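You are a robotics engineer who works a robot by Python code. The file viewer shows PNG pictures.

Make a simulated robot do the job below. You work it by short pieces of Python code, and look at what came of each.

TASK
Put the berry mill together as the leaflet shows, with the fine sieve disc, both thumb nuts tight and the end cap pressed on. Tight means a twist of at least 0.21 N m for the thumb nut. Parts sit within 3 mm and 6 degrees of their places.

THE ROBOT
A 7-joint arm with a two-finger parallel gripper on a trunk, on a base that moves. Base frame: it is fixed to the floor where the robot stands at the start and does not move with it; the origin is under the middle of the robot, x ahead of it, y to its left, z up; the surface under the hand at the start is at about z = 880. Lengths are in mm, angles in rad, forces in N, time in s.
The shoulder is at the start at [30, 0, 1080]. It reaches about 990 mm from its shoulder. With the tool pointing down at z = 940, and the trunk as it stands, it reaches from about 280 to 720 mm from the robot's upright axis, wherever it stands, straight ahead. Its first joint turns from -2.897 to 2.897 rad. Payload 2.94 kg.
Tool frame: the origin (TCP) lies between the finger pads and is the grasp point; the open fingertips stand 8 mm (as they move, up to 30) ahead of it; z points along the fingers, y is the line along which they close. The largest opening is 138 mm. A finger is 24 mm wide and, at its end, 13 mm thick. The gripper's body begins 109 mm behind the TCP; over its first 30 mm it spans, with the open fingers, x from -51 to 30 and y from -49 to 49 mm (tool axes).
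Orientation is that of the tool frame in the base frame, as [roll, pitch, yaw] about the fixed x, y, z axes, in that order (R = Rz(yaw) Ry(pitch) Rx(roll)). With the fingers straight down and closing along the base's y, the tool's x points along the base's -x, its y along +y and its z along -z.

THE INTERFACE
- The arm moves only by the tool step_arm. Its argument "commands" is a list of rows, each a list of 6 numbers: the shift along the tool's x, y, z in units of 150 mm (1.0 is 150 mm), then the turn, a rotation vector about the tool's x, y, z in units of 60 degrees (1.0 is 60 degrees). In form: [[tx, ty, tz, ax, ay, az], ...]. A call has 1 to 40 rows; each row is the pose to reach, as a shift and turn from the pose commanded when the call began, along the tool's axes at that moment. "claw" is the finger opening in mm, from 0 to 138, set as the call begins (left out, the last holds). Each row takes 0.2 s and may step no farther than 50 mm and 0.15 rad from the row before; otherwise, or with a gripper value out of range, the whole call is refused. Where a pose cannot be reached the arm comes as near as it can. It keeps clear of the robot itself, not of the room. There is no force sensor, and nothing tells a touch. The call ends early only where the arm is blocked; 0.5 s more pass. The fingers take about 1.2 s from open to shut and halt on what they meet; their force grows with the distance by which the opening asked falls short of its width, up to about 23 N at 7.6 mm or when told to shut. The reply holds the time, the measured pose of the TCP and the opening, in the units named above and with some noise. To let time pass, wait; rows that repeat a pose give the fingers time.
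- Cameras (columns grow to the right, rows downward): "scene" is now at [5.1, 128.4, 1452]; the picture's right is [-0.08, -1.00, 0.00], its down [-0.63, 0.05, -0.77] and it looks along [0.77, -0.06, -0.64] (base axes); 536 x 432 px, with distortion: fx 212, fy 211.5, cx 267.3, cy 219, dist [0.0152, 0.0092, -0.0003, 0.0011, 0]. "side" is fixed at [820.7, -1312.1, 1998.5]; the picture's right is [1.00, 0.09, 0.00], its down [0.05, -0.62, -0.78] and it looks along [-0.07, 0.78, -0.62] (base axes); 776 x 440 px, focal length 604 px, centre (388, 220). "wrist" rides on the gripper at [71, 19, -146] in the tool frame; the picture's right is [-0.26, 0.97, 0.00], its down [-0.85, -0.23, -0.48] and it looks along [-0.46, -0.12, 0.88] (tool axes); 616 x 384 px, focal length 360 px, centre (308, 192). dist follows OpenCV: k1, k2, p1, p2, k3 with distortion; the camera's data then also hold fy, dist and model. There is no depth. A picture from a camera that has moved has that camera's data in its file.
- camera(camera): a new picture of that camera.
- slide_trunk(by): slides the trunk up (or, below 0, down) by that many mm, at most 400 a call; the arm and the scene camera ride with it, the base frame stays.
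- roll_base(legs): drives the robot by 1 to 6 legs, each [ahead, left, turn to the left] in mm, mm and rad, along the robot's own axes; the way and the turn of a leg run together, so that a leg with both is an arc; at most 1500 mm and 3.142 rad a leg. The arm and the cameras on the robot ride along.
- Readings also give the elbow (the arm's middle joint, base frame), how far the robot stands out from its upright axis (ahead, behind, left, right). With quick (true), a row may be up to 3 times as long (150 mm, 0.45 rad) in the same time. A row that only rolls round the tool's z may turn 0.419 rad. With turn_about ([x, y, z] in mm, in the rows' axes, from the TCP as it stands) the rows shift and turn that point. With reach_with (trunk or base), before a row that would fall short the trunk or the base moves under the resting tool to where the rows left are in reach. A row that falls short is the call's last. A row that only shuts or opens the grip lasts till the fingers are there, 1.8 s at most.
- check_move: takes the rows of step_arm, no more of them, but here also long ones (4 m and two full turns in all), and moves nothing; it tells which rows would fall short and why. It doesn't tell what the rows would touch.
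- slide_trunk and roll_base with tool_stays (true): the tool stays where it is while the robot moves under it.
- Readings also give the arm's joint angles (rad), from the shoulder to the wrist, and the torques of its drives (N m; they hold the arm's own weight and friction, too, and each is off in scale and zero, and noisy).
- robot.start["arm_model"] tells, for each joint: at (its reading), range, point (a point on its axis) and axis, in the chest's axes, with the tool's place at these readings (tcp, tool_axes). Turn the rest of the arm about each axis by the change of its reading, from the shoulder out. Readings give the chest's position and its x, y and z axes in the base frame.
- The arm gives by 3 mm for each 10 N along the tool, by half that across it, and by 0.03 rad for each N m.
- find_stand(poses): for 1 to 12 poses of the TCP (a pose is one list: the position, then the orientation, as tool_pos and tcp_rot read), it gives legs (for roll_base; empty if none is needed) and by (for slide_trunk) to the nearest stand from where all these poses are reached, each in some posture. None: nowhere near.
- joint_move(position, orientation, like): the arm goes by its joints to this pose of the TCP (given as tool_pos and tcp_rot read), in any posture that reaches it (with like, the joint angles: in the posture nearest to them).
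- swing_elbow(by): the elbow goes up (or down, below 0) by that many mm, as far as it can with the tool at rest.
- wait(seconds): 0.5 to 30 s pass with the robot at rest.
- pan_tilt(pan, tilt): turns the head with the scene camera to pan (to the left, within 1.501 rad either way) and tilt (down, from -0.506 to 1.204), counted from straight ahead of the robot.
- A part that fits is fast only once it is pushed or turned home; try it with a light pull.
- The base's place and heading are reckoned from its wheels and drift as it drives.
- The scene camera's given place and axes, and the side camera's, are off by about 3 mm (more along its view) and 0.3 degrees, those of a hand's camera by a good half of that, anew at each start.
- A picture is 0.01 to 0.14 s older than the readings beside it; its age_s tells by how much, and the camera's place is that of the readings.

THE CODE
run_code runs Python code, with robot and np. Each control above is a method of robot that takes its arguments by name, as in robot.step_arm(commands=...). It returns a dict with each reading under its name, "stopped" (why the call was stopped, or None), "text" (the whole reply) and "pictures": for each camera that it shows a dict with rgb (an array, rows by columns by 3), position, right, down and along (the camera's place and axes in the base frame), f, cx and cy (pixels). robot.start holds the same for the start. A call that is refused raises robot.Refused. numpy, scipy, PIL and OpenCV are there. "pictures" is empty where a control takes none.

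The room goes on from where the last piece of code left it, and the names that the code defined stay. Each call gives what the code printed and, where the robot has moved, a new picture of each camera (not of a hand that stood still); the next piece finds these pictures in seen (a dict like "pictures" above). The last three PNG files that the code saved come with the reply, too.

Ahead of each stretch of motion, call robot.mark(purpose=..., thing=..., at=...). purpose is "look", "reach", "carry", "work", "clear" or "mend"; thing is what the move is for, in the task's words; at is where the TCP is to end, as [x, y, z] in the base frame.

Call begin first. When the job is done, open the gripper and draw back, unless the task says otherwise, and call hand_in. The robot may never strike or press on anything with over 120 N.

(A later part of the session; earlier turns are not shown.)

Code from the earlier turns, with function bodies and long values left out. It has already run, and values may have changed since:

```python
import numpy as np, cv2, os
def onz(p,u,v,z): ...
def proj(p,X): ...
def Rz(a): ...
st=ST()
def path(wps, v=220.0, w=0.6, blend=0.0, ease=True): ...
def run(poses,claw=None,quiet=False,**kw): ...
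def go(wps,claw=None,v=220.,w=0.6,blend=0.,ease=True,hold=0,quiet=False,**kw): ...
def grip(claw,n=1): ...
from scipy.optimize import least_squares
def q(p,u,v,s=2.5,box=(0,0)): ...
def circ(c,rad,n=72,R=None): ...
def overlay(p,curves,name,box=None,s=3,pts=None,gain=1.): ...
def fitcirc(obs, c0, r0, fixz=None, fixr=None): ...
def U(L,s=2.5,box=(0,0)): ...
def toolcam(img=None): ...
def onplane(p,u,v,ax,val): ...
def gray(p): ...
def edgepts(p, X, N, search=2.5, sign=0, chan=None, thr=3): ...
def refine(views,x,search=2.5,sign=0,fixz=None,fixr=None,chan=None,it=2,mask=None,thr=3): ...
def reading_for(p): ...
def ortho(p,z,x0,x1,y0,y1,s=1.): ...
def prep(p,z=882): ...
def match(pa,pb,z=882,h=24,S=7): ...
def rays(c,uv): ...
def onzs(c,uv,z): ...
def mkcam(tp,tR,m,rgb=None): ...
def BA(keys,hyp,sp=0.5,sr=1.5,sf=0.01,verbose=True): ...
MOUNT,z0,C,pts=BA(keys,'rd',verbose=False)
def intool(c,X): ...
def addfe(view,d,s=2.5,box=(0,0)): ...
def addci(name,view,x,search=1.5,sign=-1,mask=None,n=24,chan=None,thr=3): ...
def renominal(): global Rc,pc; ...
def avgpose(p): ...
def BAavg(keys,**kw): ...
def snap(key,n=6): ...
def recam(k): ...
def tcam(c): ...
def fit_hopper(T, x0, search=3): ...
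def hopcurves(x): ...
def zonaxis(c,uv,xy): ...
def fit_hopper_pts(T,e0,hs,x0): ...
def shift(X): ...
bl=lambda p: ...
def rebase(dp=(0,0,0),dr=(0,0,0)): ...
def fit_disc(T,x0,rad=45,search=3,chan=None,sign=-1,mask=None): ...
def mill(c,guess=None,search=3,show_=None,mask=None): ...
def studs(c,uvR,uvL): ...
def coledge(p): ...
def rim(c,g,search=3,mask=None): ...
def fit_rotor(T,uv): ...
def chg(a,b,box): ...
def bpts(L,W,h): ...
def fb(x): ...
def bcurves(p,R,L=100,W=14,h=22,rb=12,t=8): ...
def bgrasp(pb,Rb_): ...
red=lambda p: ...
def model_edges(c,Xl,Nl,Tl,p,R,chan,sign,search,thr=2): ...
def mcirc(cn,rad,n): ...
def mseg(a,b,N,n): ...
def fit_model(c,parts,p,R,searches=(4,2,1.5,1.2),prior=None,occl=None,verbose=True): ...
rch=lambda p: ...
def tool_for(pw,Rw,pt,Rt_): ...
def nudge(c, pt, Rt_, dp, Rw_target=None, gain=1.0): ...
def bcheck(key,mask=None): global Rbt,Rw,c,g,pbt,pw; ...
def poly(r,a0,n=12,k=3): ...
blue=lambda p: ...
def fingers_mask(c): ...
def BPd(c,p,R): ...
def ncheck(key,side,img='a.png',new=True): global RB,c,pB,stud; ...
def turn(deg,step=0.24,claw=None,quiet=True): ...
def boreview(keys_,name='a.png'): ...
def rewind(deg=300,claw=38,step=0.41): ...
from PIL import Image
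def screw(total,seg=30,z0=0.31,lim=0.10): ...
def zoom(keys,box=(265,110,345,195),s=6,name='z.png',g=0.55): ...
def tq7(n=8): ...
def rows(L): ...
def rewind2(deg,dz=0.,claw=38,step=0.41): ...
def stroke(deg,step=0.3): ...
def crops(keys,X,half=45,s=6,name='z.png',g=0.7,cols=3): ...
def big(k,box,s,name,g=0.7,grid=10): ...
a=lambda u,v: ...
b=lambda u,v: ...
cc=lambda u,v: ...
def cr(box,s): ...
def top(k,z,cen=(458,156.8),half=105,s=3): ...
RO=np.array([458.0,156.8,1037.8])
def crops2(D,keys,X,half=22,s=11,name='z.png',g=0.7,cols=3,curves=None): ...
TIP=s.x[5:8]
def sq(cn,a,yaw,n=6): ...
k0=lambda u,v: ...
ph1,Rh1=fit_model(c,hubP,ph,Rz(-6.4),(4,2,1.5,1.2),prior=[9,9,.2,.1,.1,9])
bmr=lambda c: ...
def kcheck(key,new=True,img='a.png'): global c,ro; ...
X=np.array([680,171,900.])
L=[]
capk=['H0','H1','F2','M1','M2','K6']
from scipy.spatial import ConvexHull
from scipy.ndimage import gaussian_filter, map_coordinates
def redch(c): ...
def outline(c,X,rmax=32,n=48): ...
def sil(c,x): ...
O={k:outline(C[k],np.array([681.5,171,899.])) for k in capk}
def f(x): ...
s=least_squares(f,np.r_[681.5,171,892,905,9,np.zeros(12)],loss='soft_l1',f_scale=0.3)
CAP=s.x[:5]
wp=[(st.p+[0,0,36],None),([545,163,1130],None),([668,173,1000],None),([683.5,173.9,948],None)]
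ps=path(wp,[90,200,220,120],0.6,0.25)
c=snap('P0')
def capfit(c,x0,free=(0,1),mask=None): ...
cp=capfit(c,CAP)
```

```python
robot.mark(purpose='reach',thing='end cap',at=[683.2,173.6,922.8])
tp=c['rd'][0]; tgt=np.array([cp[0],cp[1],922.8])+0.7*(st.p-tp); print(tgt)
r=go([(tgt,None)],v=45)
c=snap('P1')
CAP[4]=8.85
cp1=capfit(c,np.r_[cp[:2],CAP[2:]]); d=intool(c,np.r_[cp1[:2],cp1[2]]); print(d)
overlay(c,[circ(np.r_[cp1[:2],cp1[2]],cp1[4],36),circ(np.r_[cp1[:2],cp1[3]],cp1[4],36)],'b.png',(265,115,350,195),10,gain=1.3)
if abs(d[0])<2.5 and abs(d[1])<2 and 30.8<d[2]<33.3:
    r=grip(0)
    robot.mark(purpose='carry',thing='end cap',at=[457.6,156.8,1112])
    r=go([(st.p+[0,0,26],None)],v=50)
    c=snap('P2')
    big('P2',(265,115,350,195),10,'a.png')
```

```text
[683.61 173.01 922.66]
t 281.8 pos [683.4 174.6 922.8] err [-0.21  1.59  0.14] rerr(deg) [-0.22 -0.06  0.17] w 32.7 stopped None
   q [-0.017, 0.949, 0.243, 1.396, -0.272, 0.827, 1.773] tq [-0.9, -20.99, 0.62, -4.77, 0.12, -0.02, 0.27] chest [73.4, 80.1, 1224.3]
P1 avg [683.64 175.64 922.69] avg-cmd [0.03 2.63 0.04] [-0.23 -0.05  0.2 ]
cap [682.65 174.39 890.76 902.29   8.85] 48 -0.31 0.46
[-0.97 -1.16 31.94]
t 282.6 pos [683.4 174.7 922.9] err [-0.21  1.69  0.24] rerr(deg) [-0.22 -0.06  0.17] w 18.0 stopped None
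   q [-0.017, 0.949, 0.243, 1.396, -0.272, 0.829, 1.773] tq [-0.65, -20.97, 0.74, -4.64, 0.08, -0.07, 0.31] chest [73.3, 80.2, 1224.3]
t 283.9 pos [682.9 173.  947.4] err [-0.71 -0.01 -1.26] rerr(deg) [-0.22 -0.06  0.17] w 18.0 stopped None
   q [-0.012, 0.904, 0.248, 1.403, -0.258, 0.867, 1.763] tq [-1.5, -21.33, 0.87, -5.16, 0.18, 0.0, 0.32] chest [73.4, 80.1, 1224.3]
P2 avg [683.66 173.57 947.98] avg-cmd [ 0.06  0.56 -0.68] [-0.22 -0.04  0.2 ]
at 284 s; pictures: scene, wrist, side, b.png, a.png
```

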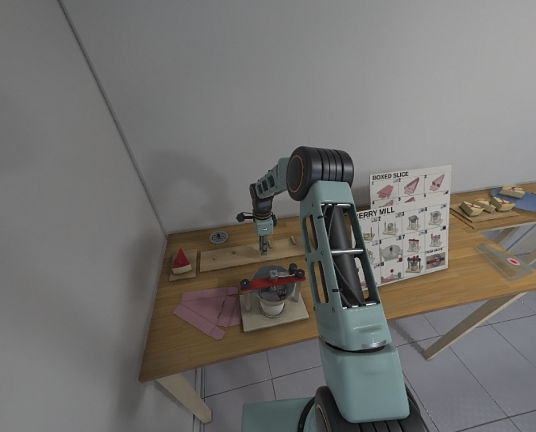

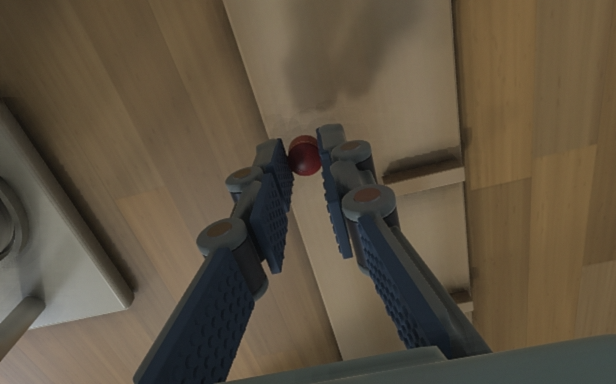

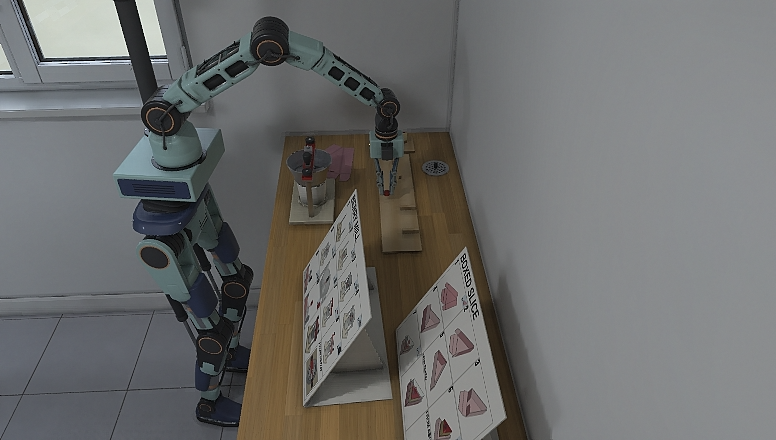

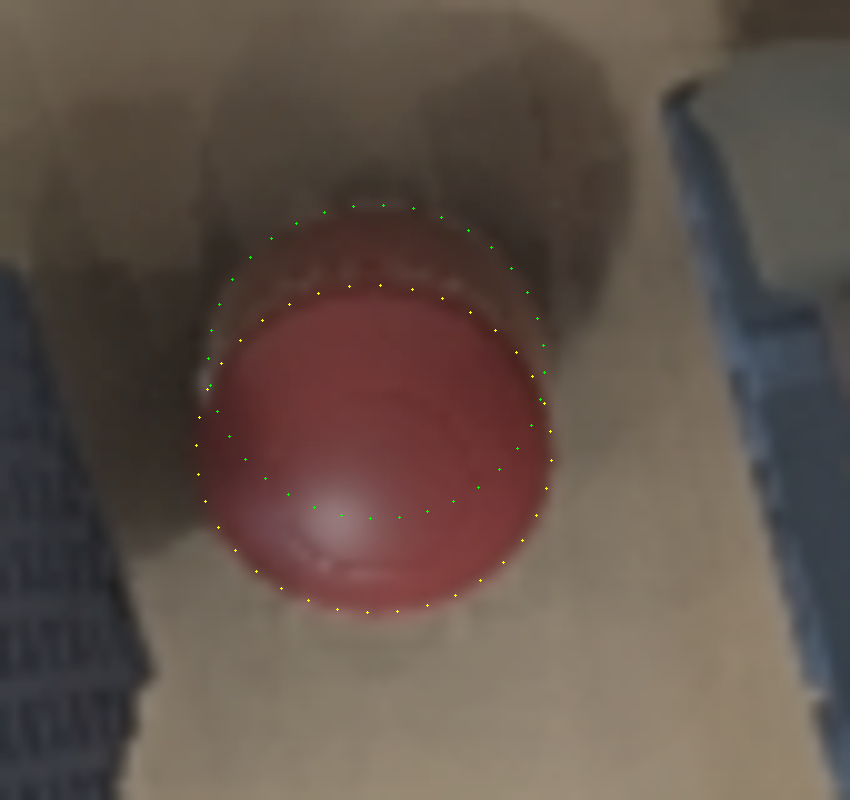

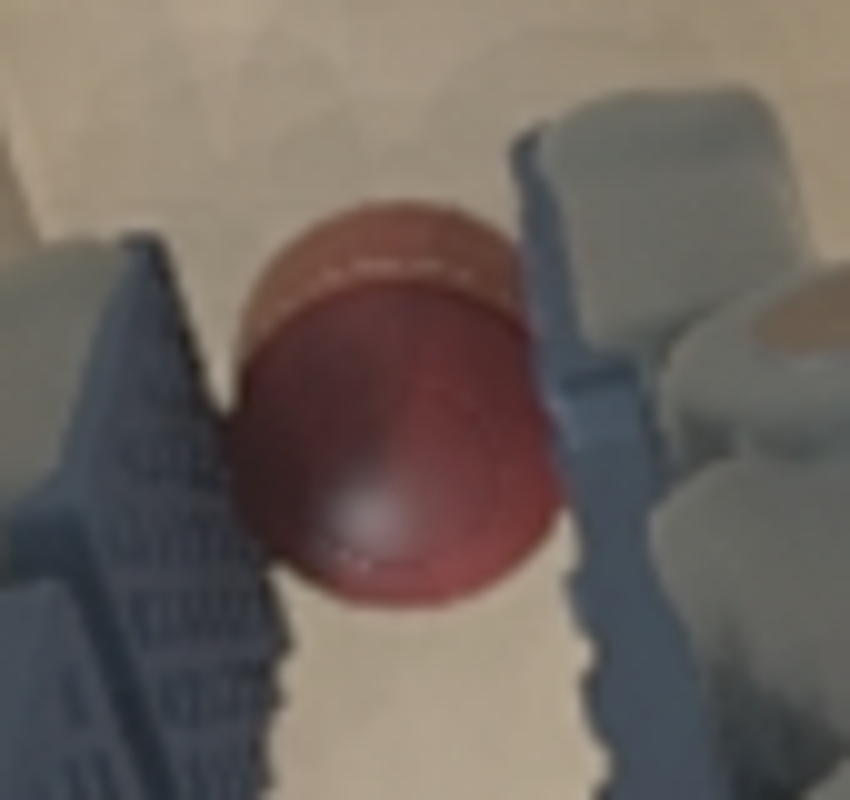

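```python
cb=np.array([-0.9,0.15,31.8])
robot.mark(purpose='carry',thing='end cap',at=[457.6,157.6,1113])
tgt=np.array([458.2,157.0,1094.3])-st.R@cb
wp=[([665,173,1020],None),([560,164,1142],None),([470,158,1142],None),(tgt,None)]
r=go(wp,v=[170,200,170,60],blend=0.25)
c=snap('P3'); ro=rim(c,RO,5); tp,tR=c['rd']
print('cap bottom rel tip',tp+tR@cb-(TIP+ro-RO))
big('P3',(245,85,385,300),5,'a.png')
```

```text
t 286.8 pos [ 457.9  158.2 1124.1] err [-0.03  0.33 -2.  ] rerr(deg) [-0.22 -0.06  0.17] w 18.0 stopped None
   q [0.101, 0.084, 0.346, 2.14, -0.04, 0.923, 1.691] tq [0.09, -10.18, -1.23, -5.12, 0.11, -0.07, 0.27] chest [75.1, 80.7, 1225.4]
P3 avg [ 457.95  158.65 1124.39] avg-cmd [ 0.02  0.78 -1.71] [-0.23 -0.04  0.19]
rim [ 458.13  156.39 1036.44] 0.16 [53]
cap bottom rel tip [0.48 1.27 5.13]
at 287 s; pictures: scene, wrist, side, a.png
```

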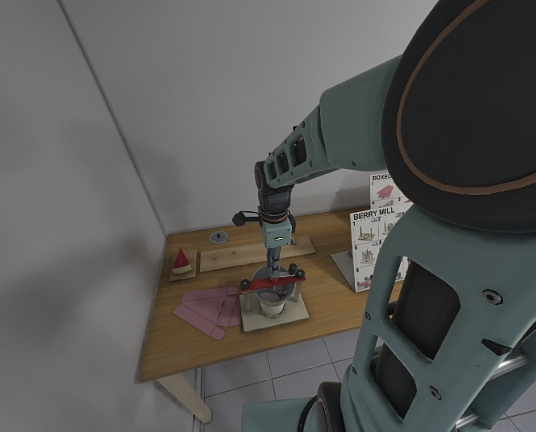

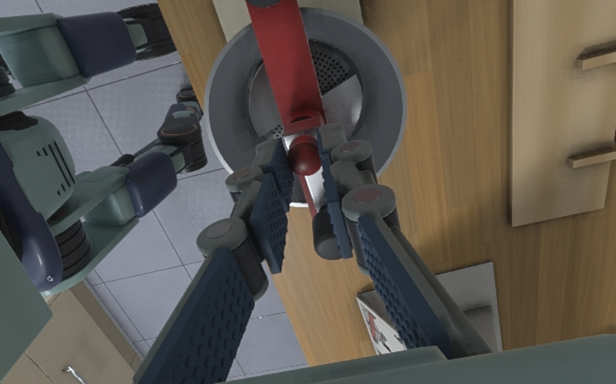

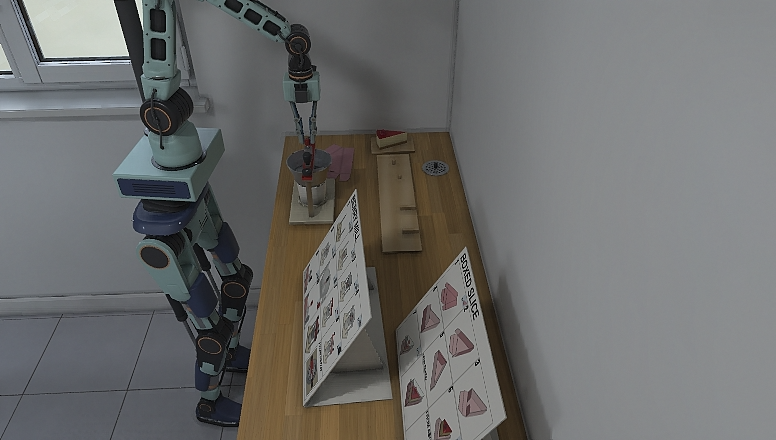

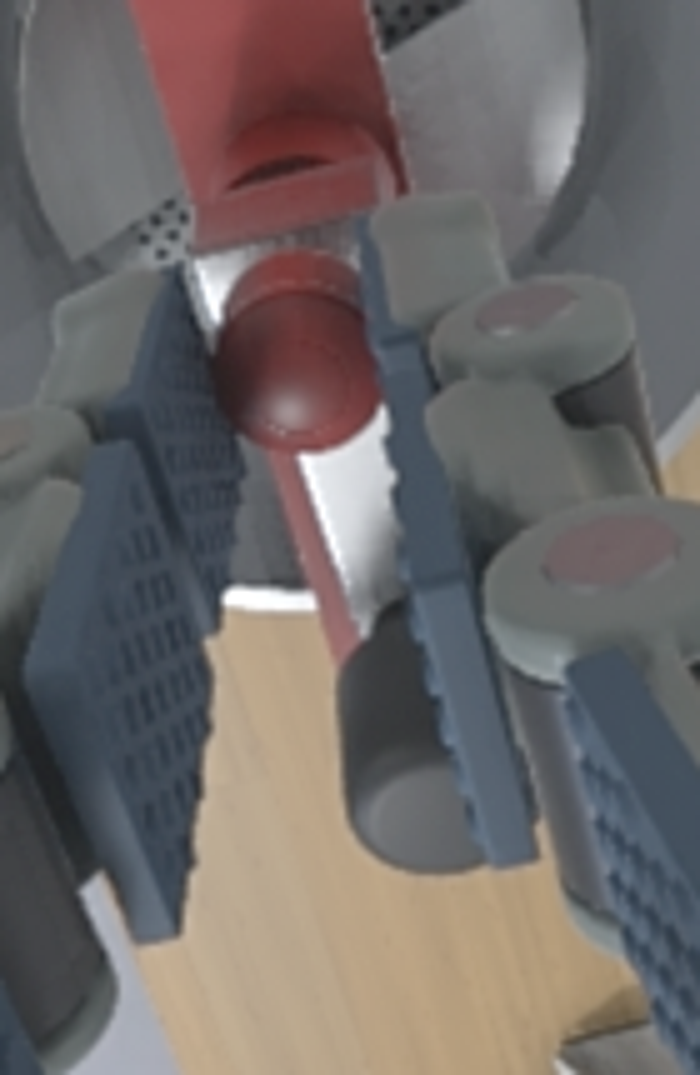

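```python
def crankcurves(p,R,kz=24.3,kr=10.6,kx=55,h=13.5):
    T=lambda X:X@R.T+p
    arm=np.vstack([np.linspace([11,s*8,-h+5],[65,s*8,-h+5],14) for s in (1,-1)])
    return [T(sq(np.zeros(3),11,0,8)),T(sq(np.array([0,0,-h]),11,0,8)),T(arm),T(circ(np.array([kx,0,kz-1.5]),kr,30)),T(circ(np.array([kx,0,kz]),kr-2,20))]
i1=overlay(C['K1'],crankcurves(ph1,Rz(-6.2)),None,(255,115,385,310),5,gain=1.3)
off=ro-RO
ph_=np.array([457.7,156.7,1080.3])+off
i2=overlay(c,crankcurves(ph_,Rz(-82.2))+[circ(np.array([457.55,156.5,1065.6])+off,11.6,40)],None,(255,90,385,285),5,gain=1.3)
Image.fromarray(np.hstack([i1,i2])).save('a.png')
overlay(c,crankcurves(ph_,Rz(-82.2))[:2]+[circ(np.array([457.55,156.5,1065.6])+off,11.6,40),circ(tp+tR@cb,8.85,30),circ(tp+tR@(cb-[0,0,11.5]),8.85,30)],'b.png',(270,100,340,180),13,gain=1.3)
```

```text
at 287 s; pictures: a.png, b.png
```

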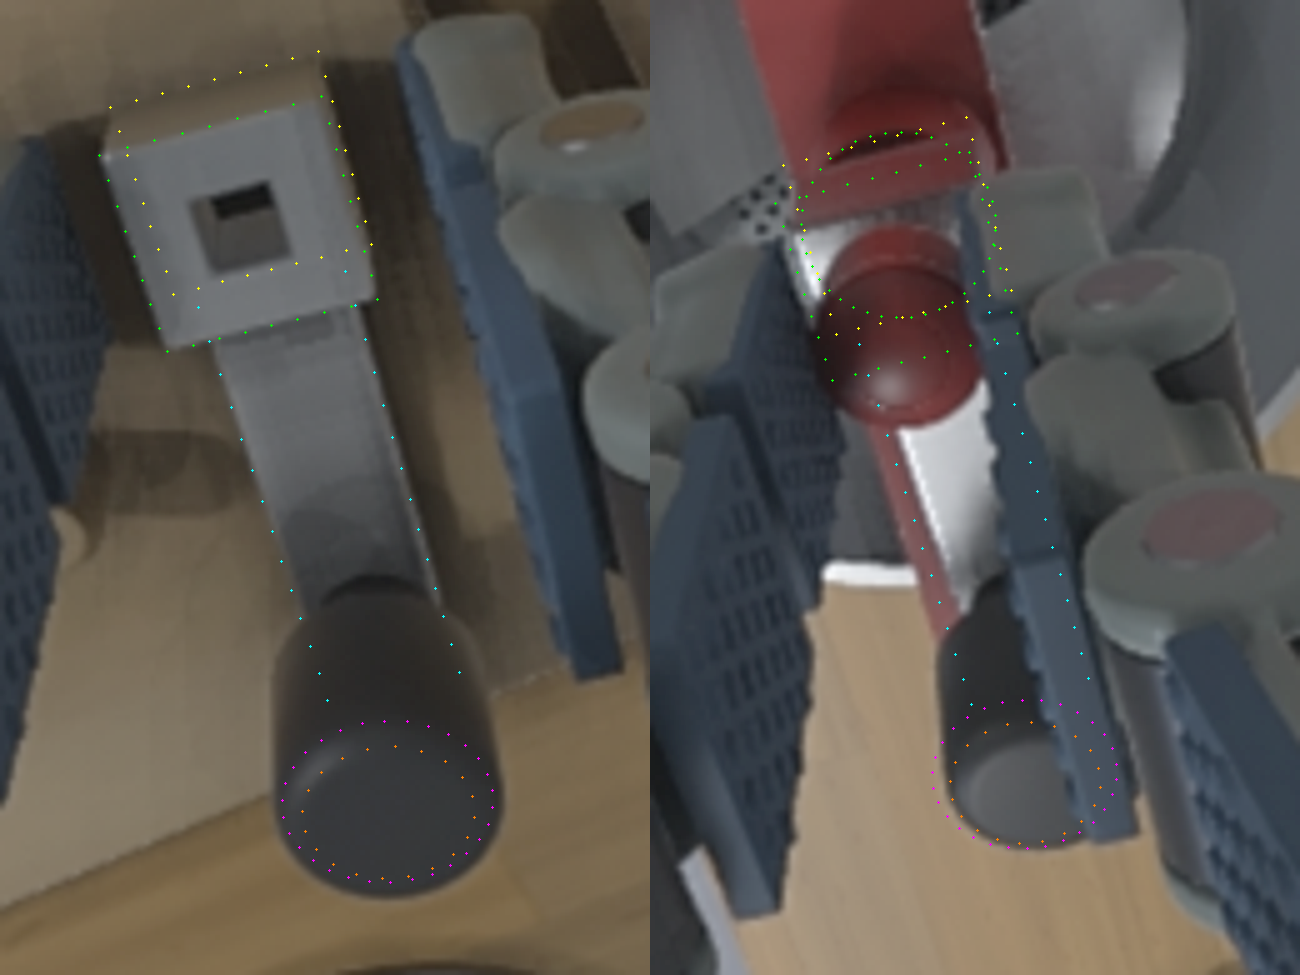

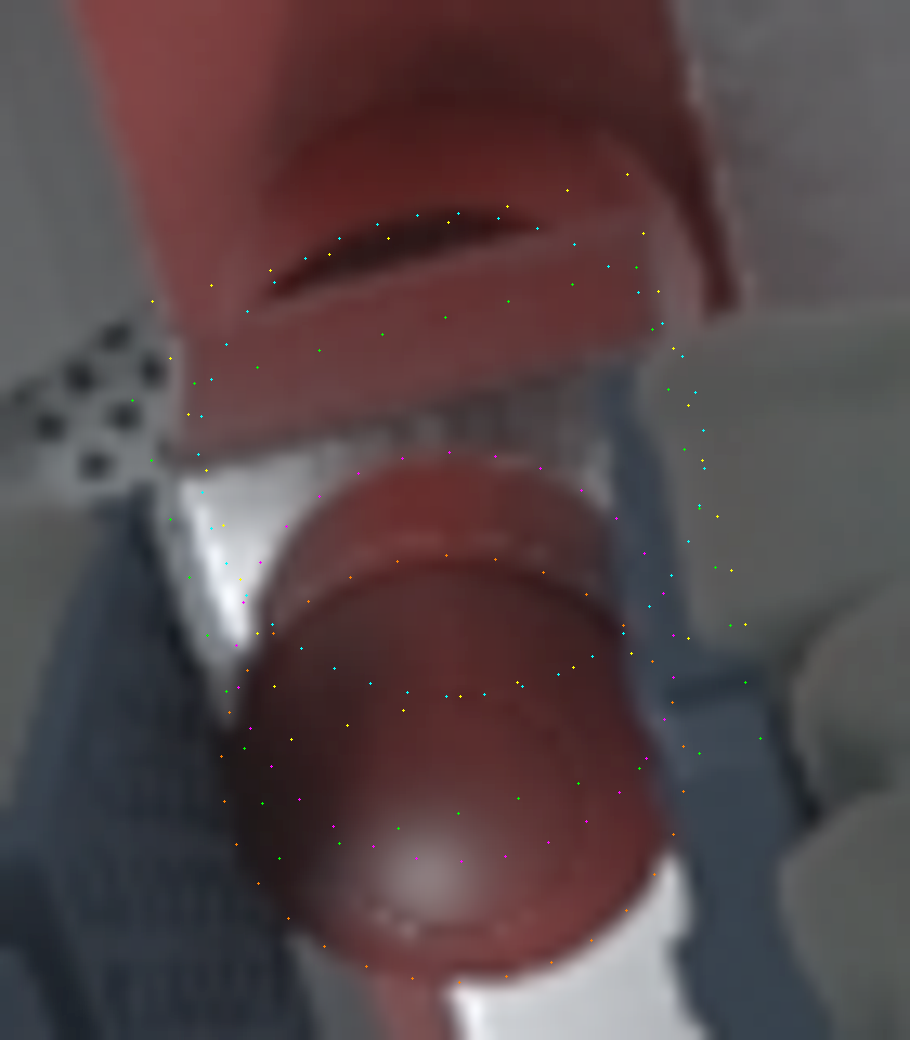

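```python
PIN=np.array([457.9,156.1,1088.8])
def pcheck(key,img='a.png'):
    global c,ro
    c=snap(key); ro=rim(c,RO,5); tp,tR=c['rd']; off=ro-RO
    d=tp+tR@cb-(PIN+off); print('cap bottom rel pin tip',d,'abs z',(tp+tR@cb)[2])
    overlay(c,crankcurves(np.array([457.7,156.7,1080.3])+off,Rz(-82.2),h=13)[:2]+[circ(np.array([457.55,156.5,1065.6])+off,11.6,40),circ(tp+tR@cb,8.85,30),circ(tp+tR@(cb-[0,0,11.5]),8.85,30)],img,(270,105,340,185),12,gain=1.3)
    return d
robot.mark(purpose='carry',thing='end cap',at=[457.8,156.6,1113])
p0=st.p.copy()
r=go([(p0+[-0.2,-2.1,-2.5],None)],v=8)
d=pcheck('P4')
```

```text
t 287.9 pos [ 457.3  157.1 1123.3] err [-0.43  1.33 -0.3 ] rerr(deg) [-0.22 -0.06  0.17] w 18.0 stopped None
   q [0.103, 0.086, 0.342, 2.147, -0.04, 0.915, 1.688] tq [-1.09, -9.6, -0.93, -5.04, 0.02, -0.11, 0.31] chest [75.1, 80.7, 1225.4]
P4 avg [ 457.23  157.81 1122.91] avg-cmd [-0.5   2.04 -0.69] [-0.21 -0.05  0.12]
rim [ 458.03  157.41 1037.64] 0.16 [54]
cap bottom rel pin tip [-0.4   0.12  2.48] abs z 1091.1178579880961
at 288 s; pictures: scene, wrist, side, a.png
```

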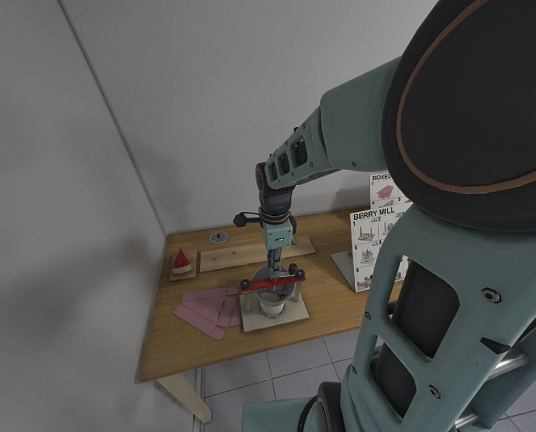

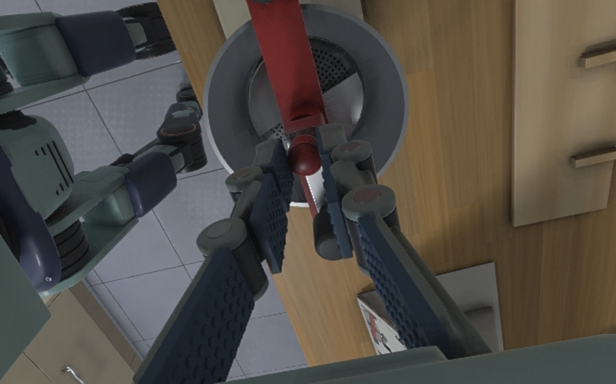

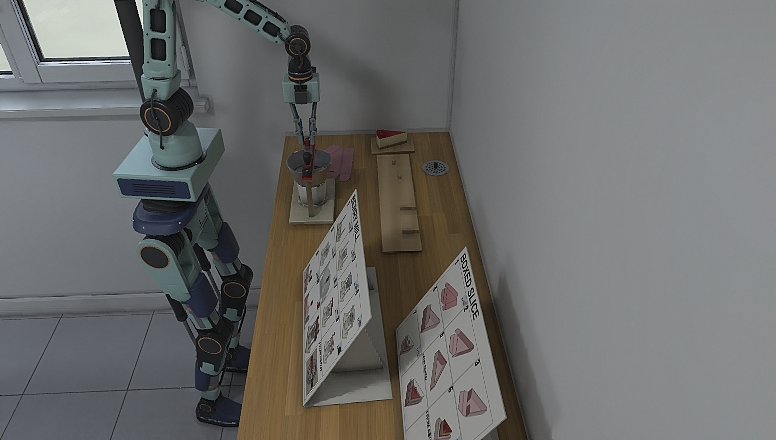

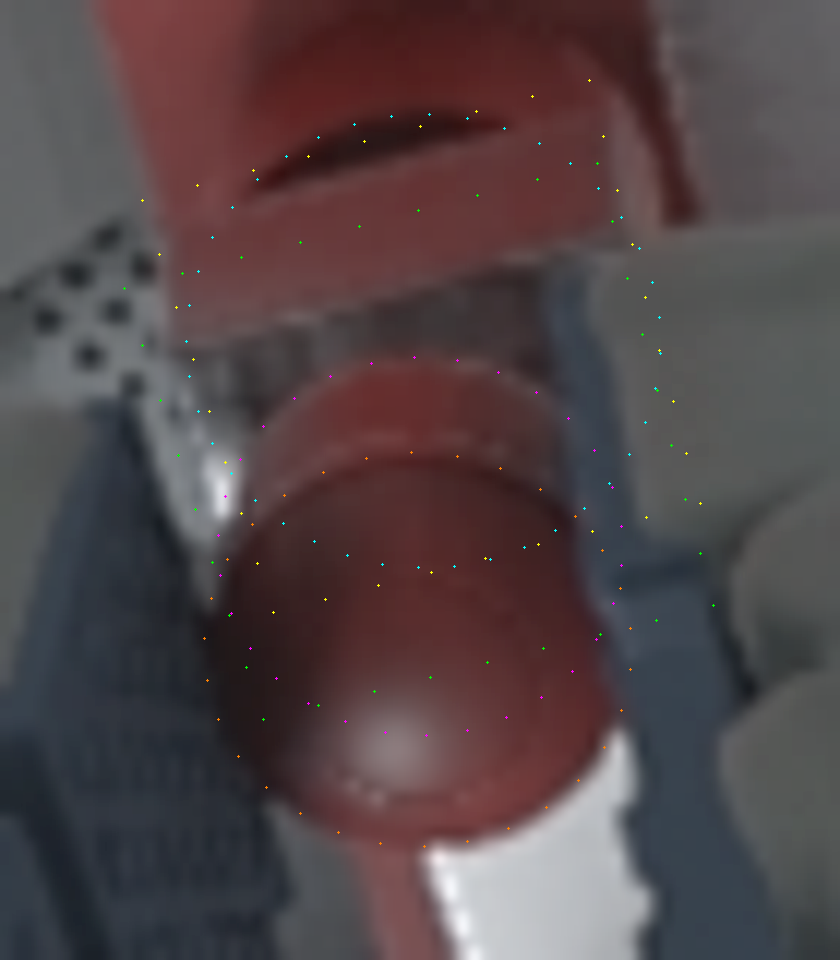

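```python
r=go([(st.p+[0.3,-0.1,-6.8],None)],v=10)
d=pcheck('P5')
```

```text
t 289.0 pos [ 456.8  156.4 1116.6] err [-1.23  0.73 -0.2 ] rerr(deg) [-0.18  0.07  0.17] w 18.0 stopped None
   q [0.101, 0.094, 0.342, 2.155, -0.045, 0.899, 1.693] tq [-0.88, -9.72, -0.87, -5.1, 0.12, -0.1, 0.27] chest [75.2, 80.7, 1225.4]
P5 avg [ 456.48  157.69 1117.35] avg-cmd [-1.55  2.02  0.55] [-0.21  0.04  0.16]
rim [ 457.21  157.21 1037.66] 0.16 [53]
cap bottom rel pin tip [-0.38  0.19 -3.11] abs z 1085.5509911515903
at 289 s; pictures: scene, wrist, side, a.png
```

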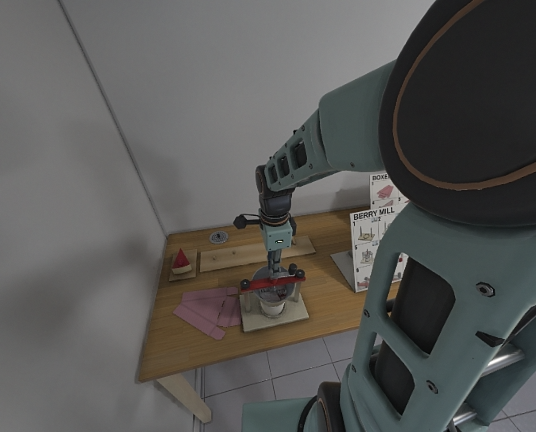

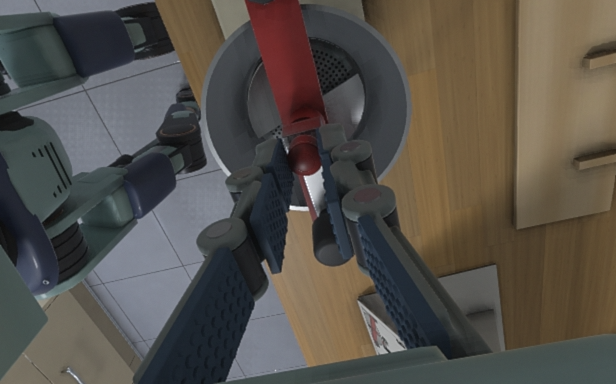

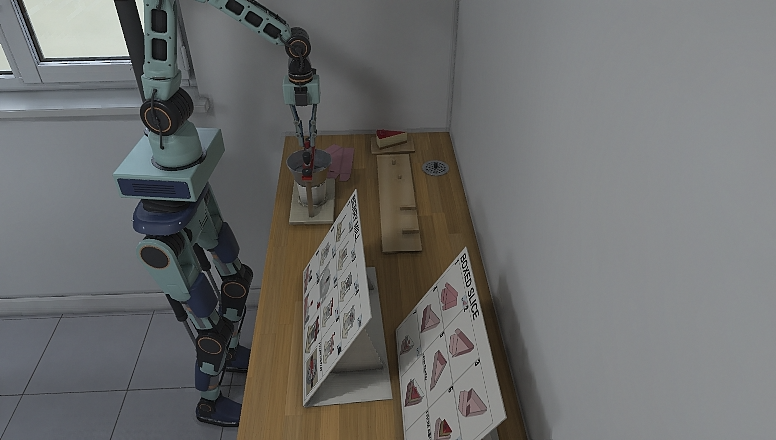

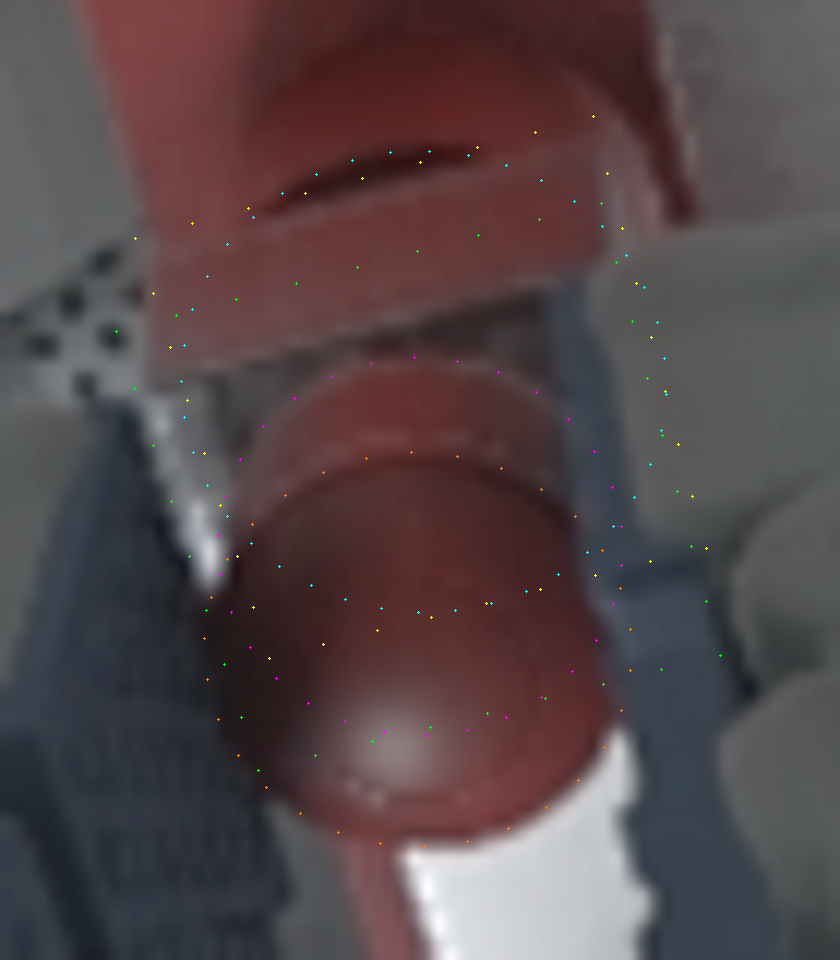

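```python
robot.mark(purpose='work',thing='end cap: press on',at=[457.8,156.2,1111])
r=go([(st.p+[0.2,0.0,-6.0],None)],v=9)
d=pcheck('P6')
```

```text
t 290.2 pos [ 458.3  157.9 1110.5] err [ 0.07  2.23 -0.3 ] rerr(deg) [-0.05 -0.04  0.17] w 18.0 stopped None
   q [0.099, 0.108, 0.34, 2.161, -0.051, 0.88, 1.698] tq [-0.81, -9.18, -1.01, -4.89, -0.02, 0.01, 0.29] chest [75.0, 80.7, 1225.4]
P6 avg [ 458.5   157.95 1111.21] avg-cmd [0.27 2.27 0.41] [-0.16 -0.08  0.17]
rim [ 458.57  157.33 1037.42] 0.11 [50]
cap bottom rel pin tip [ 0.35  0.36 -9.  ] abs z 1079.4120438001046
at 290 s; pictures: scene, wrist, side, a.png
```

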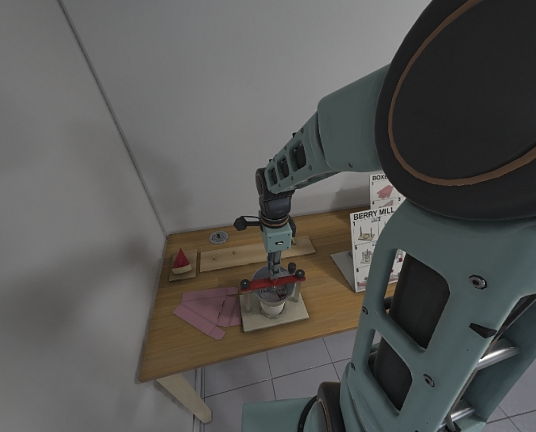

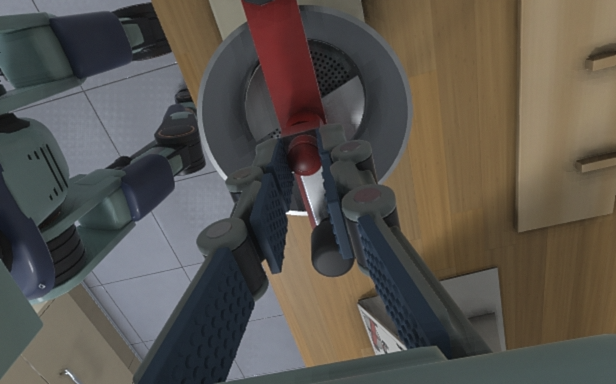

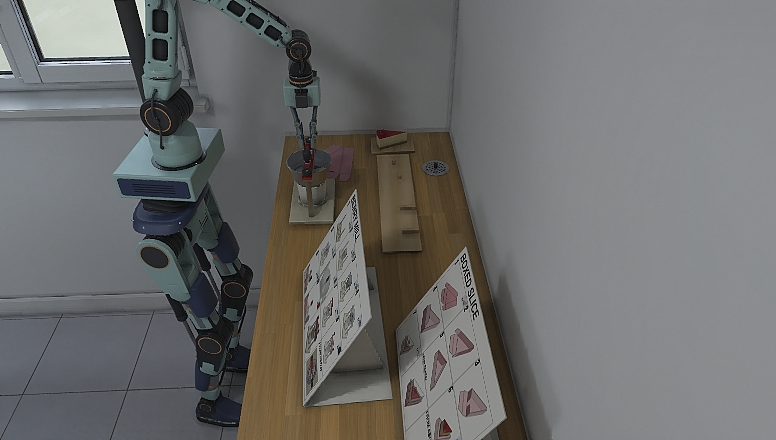

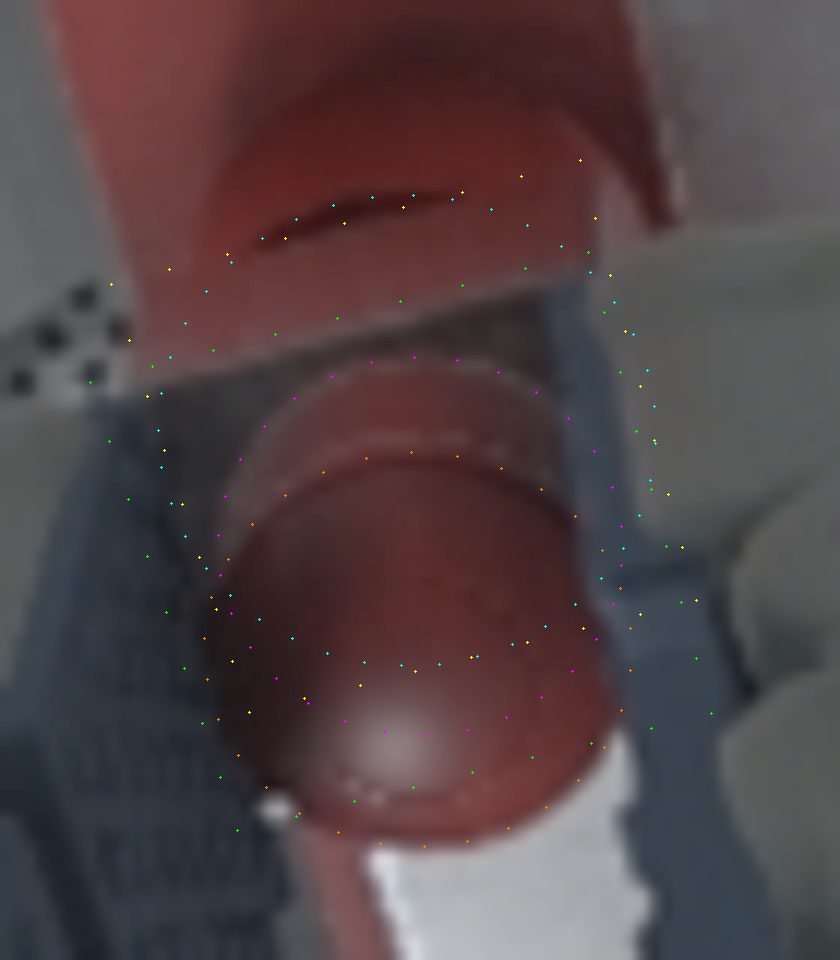

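```python
r=go([(st.p+[0.,-0.2,-4.0],None)],v=8)
d=pcheck('P7')
```

```text
t 291.3 pos [ 458.1  157.6 1110.4] err [-0.13  2.13  3.6 ] rerr(deg) [-0.17 -0.06  0.28] w 18.0 stopped None
   q [0.101, 0.108, 0.34, 2.161, -0.047, 0.878, 1.693] tq [0.31, -6.4, -1.65, -3.09, -0.32, -0.08, 0.26] chest [73.9, 78.7, 1225.6]
P7 avg [ 458.35  157.68 1111.09] avg-cmd [0.12 2.21 4.29] [-0.17 -0.11  0.26]
rim [ 458.5   157.2  1037.51] 0.11 [50]
cap bottom rel pin tip [ 0.28  0.22 -9.22] abs z 1079.2909671731138
at 291 s; pictures: scene, wrist, side, a.png
```

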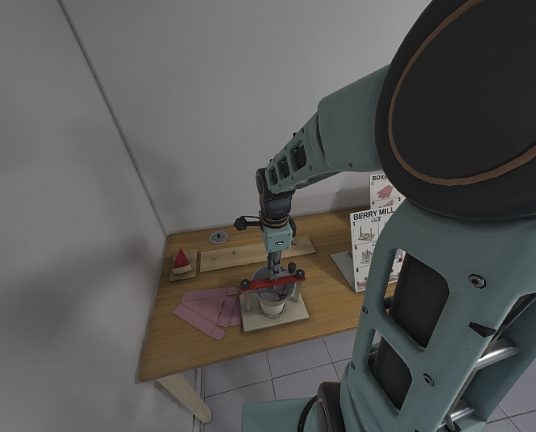

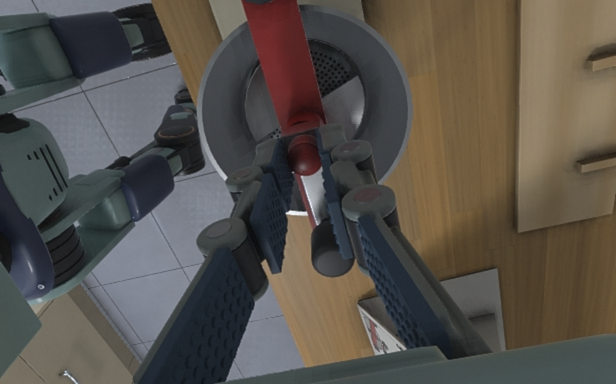

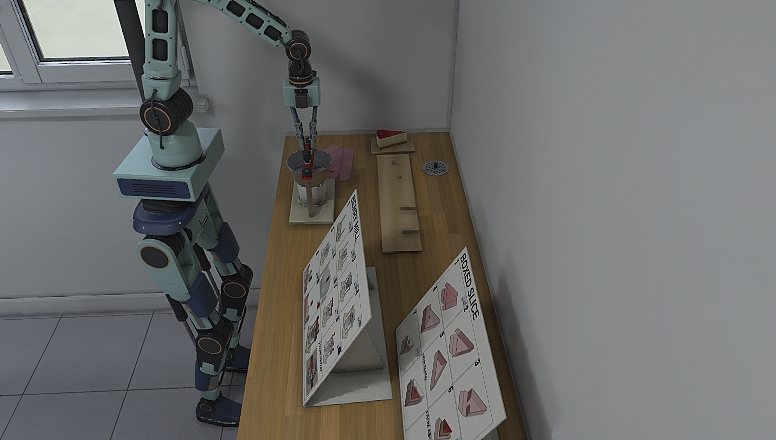

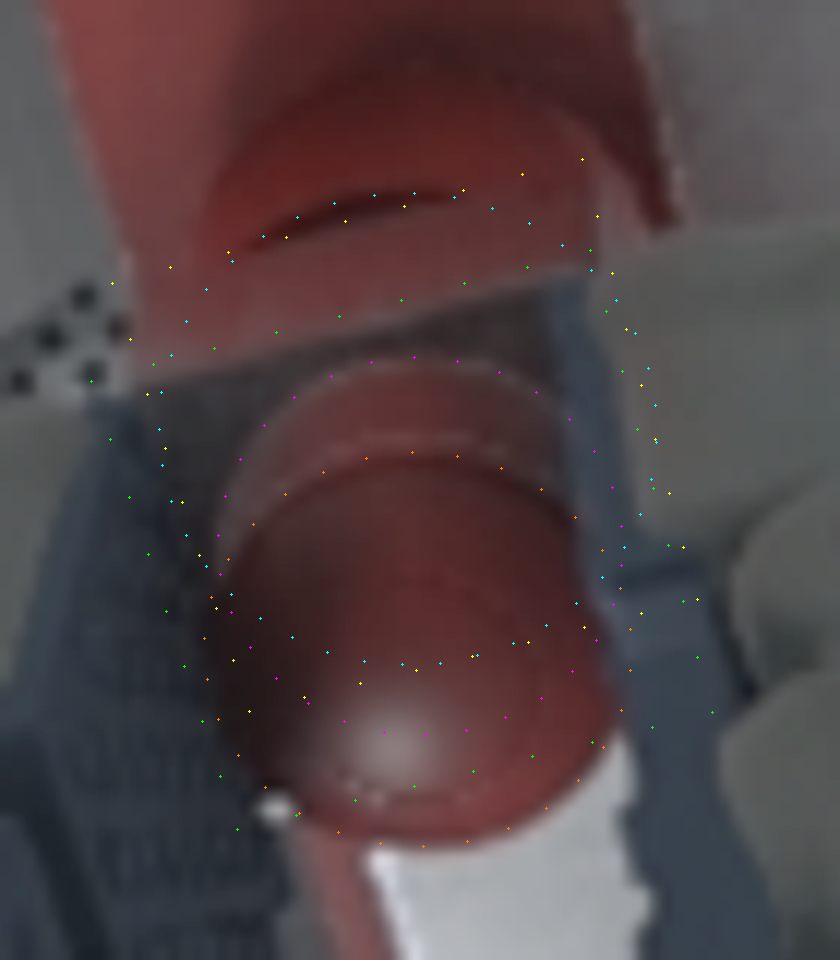

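```python
t=tcam(C['P2'])
for nm,uv,y in [('L',(265+14.0,115+23.3),-9),('R',(265+51.0,115+14.5),9),('R2',(265+53.5,115+12.5),11)]:
    for z in (27,28.5,30,31.5): print(nm,z,onz(t,uv[0],uv[1],z).round(1))
# hub pose now, from its near top edge, near bottom edge and the knob
big('P7',(255,105,385,300),6,'a.png'); 
i1=overlay(C['K6'],[],None,(255,105,385,305),5,gain=1.4); i2=overlay(C['P7'],[],None,(255,105,385,305),5,gain=1.4)
Image.fromarray(np.hstack([i1,i2])).save('a.png')
```

```text
L 27 [10.6 -9.9 27. ]
L 28.5 [ 10.1 -10.2  28.5]
L 30 [  9.6 -10.5  30. ]
L 31.5 [  9.1 -10.7  31.5]
R 27 [10.1  9.2 27. ]
R 28.5 [ 9.6  9.1 28.5]
R 30 [ 9.1  9.  30. ]
R 31.5 [ 8.6  8.9 31.5]
R2 27 [10.8 10.6 27. ]
R2 28.5 [10.3 10.5 28.5]
R2 30 [ 9.8 10.5 30. ]
R2 31.5 [ 9.3 10.4 31.5]
at 291 s; pictures: a.png
```

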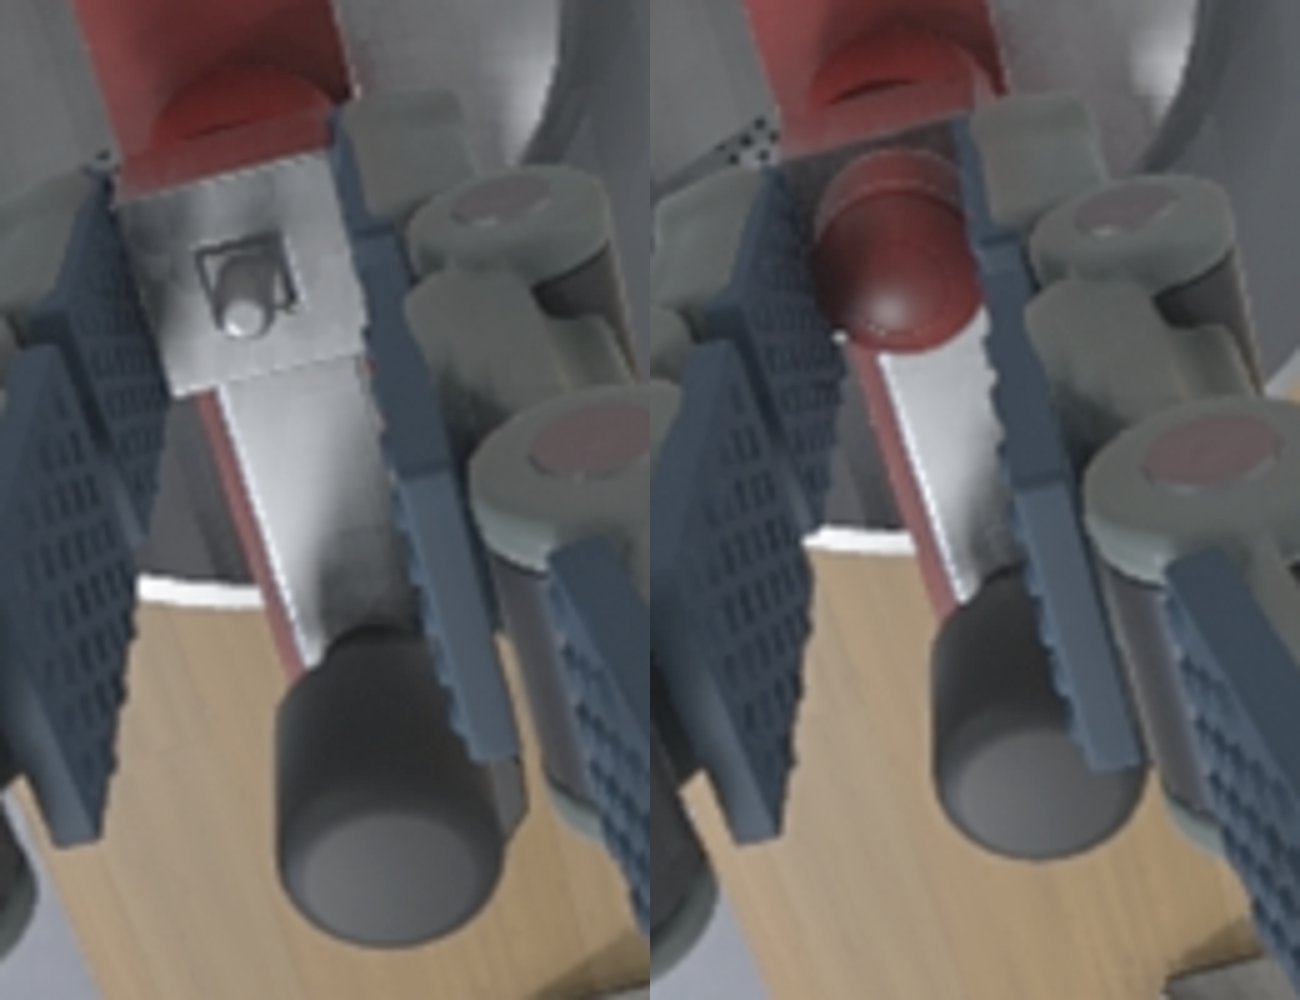

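```python
r=go([(st.p+[0.,0.,-4.0],None)],v=8)
d=pcheck('P8')
```

```text
t 292.2 pos [ 458.4  157.4 1110.2] err [0.17 1.93 7.4 ] rerr(deg) [-0.09 -0.22  0.28] w 18.0 stopped None
   q [0.099, 0.11, 0.34, 2.162, -0.051, 0.874, 1.695] tq [-0.27, -2.86, -1.99, -0.89, -0.57, -0.42, 0.32] chest [73.2, 79.5, 1225.3]
P8 avg [ 459.23  156.74 1110.94] avg-cmd [1.   1.27 8.14] [-0.1  -0.3   0.26]
rim [ 459.08  156.55 1037.43] 0.13 [51]
cap bottom rel pin tip [ 0.69 -0.04 -9.28] abs z 1079.1409729521902
at 292 s; pictures: scene, wrist, side, a.png
```

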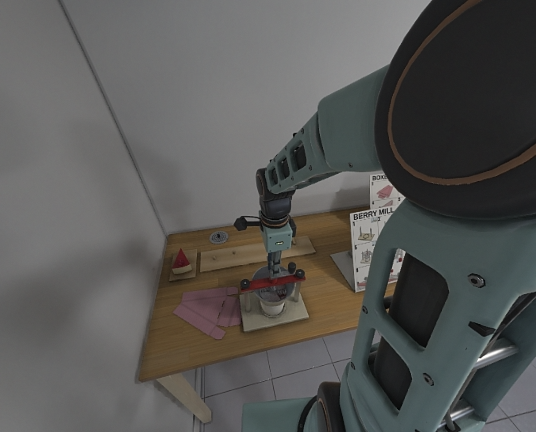

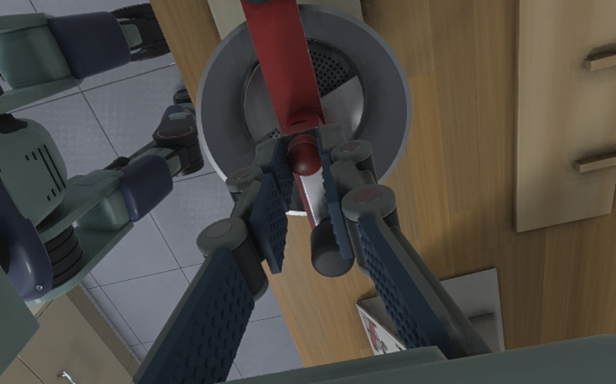

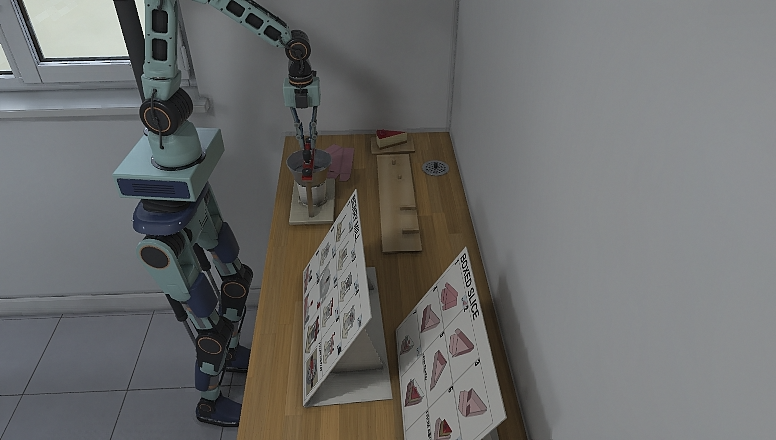

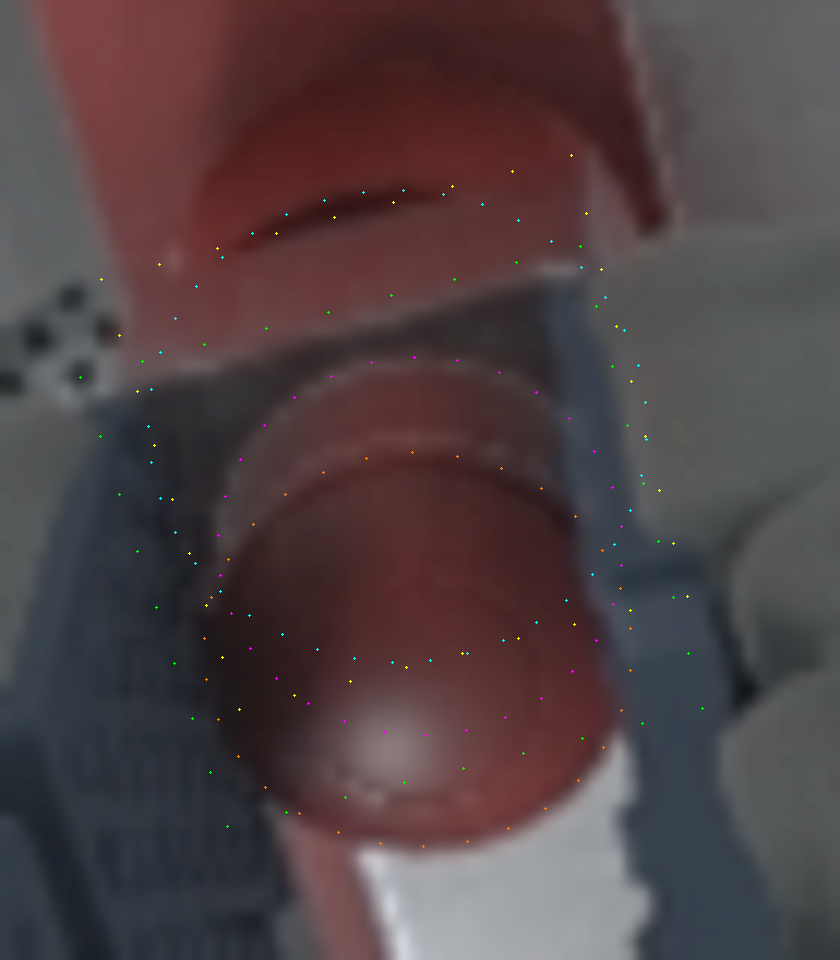

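```python
robot.mark(purpose='work',thing='end cap: light pull to try it',at=[457.8,156.2,1112.6])
r=go([(np.r_[st.p[:2],1112.8],None)],v=14)
d=pcheck('P9')
```

```text
t 293.6 pos [ 459.   157.1 1111. ] err [ 0.77  1.63 -1.8 ] rerr(deg) [-0.17  0.01  0.05] w 18.0 stopped None
   q [0.098, 0.106, 0.339, 2.159, -0.049, 0.883, 1.696] tq [-0.69, -11.16, -0.85, -5.56, 0.17, -0.05, 0.27] chest [75.3, 79.6, 1224.6]
P9 avg [ 458.76  157.73 1111.5 ] avg-cmd [ 0.53  2.26 -1.3 ] [-0.21 -0.01  0.12]
rim [ 458.74  157.46 1037.09] 0.11 [50]
cap bottom rel pin tip [ 0.39 -0.01 -8.39] abs z 1079.6998034144917
at 294 s; pictures: scene, wrist, side, a.png
```

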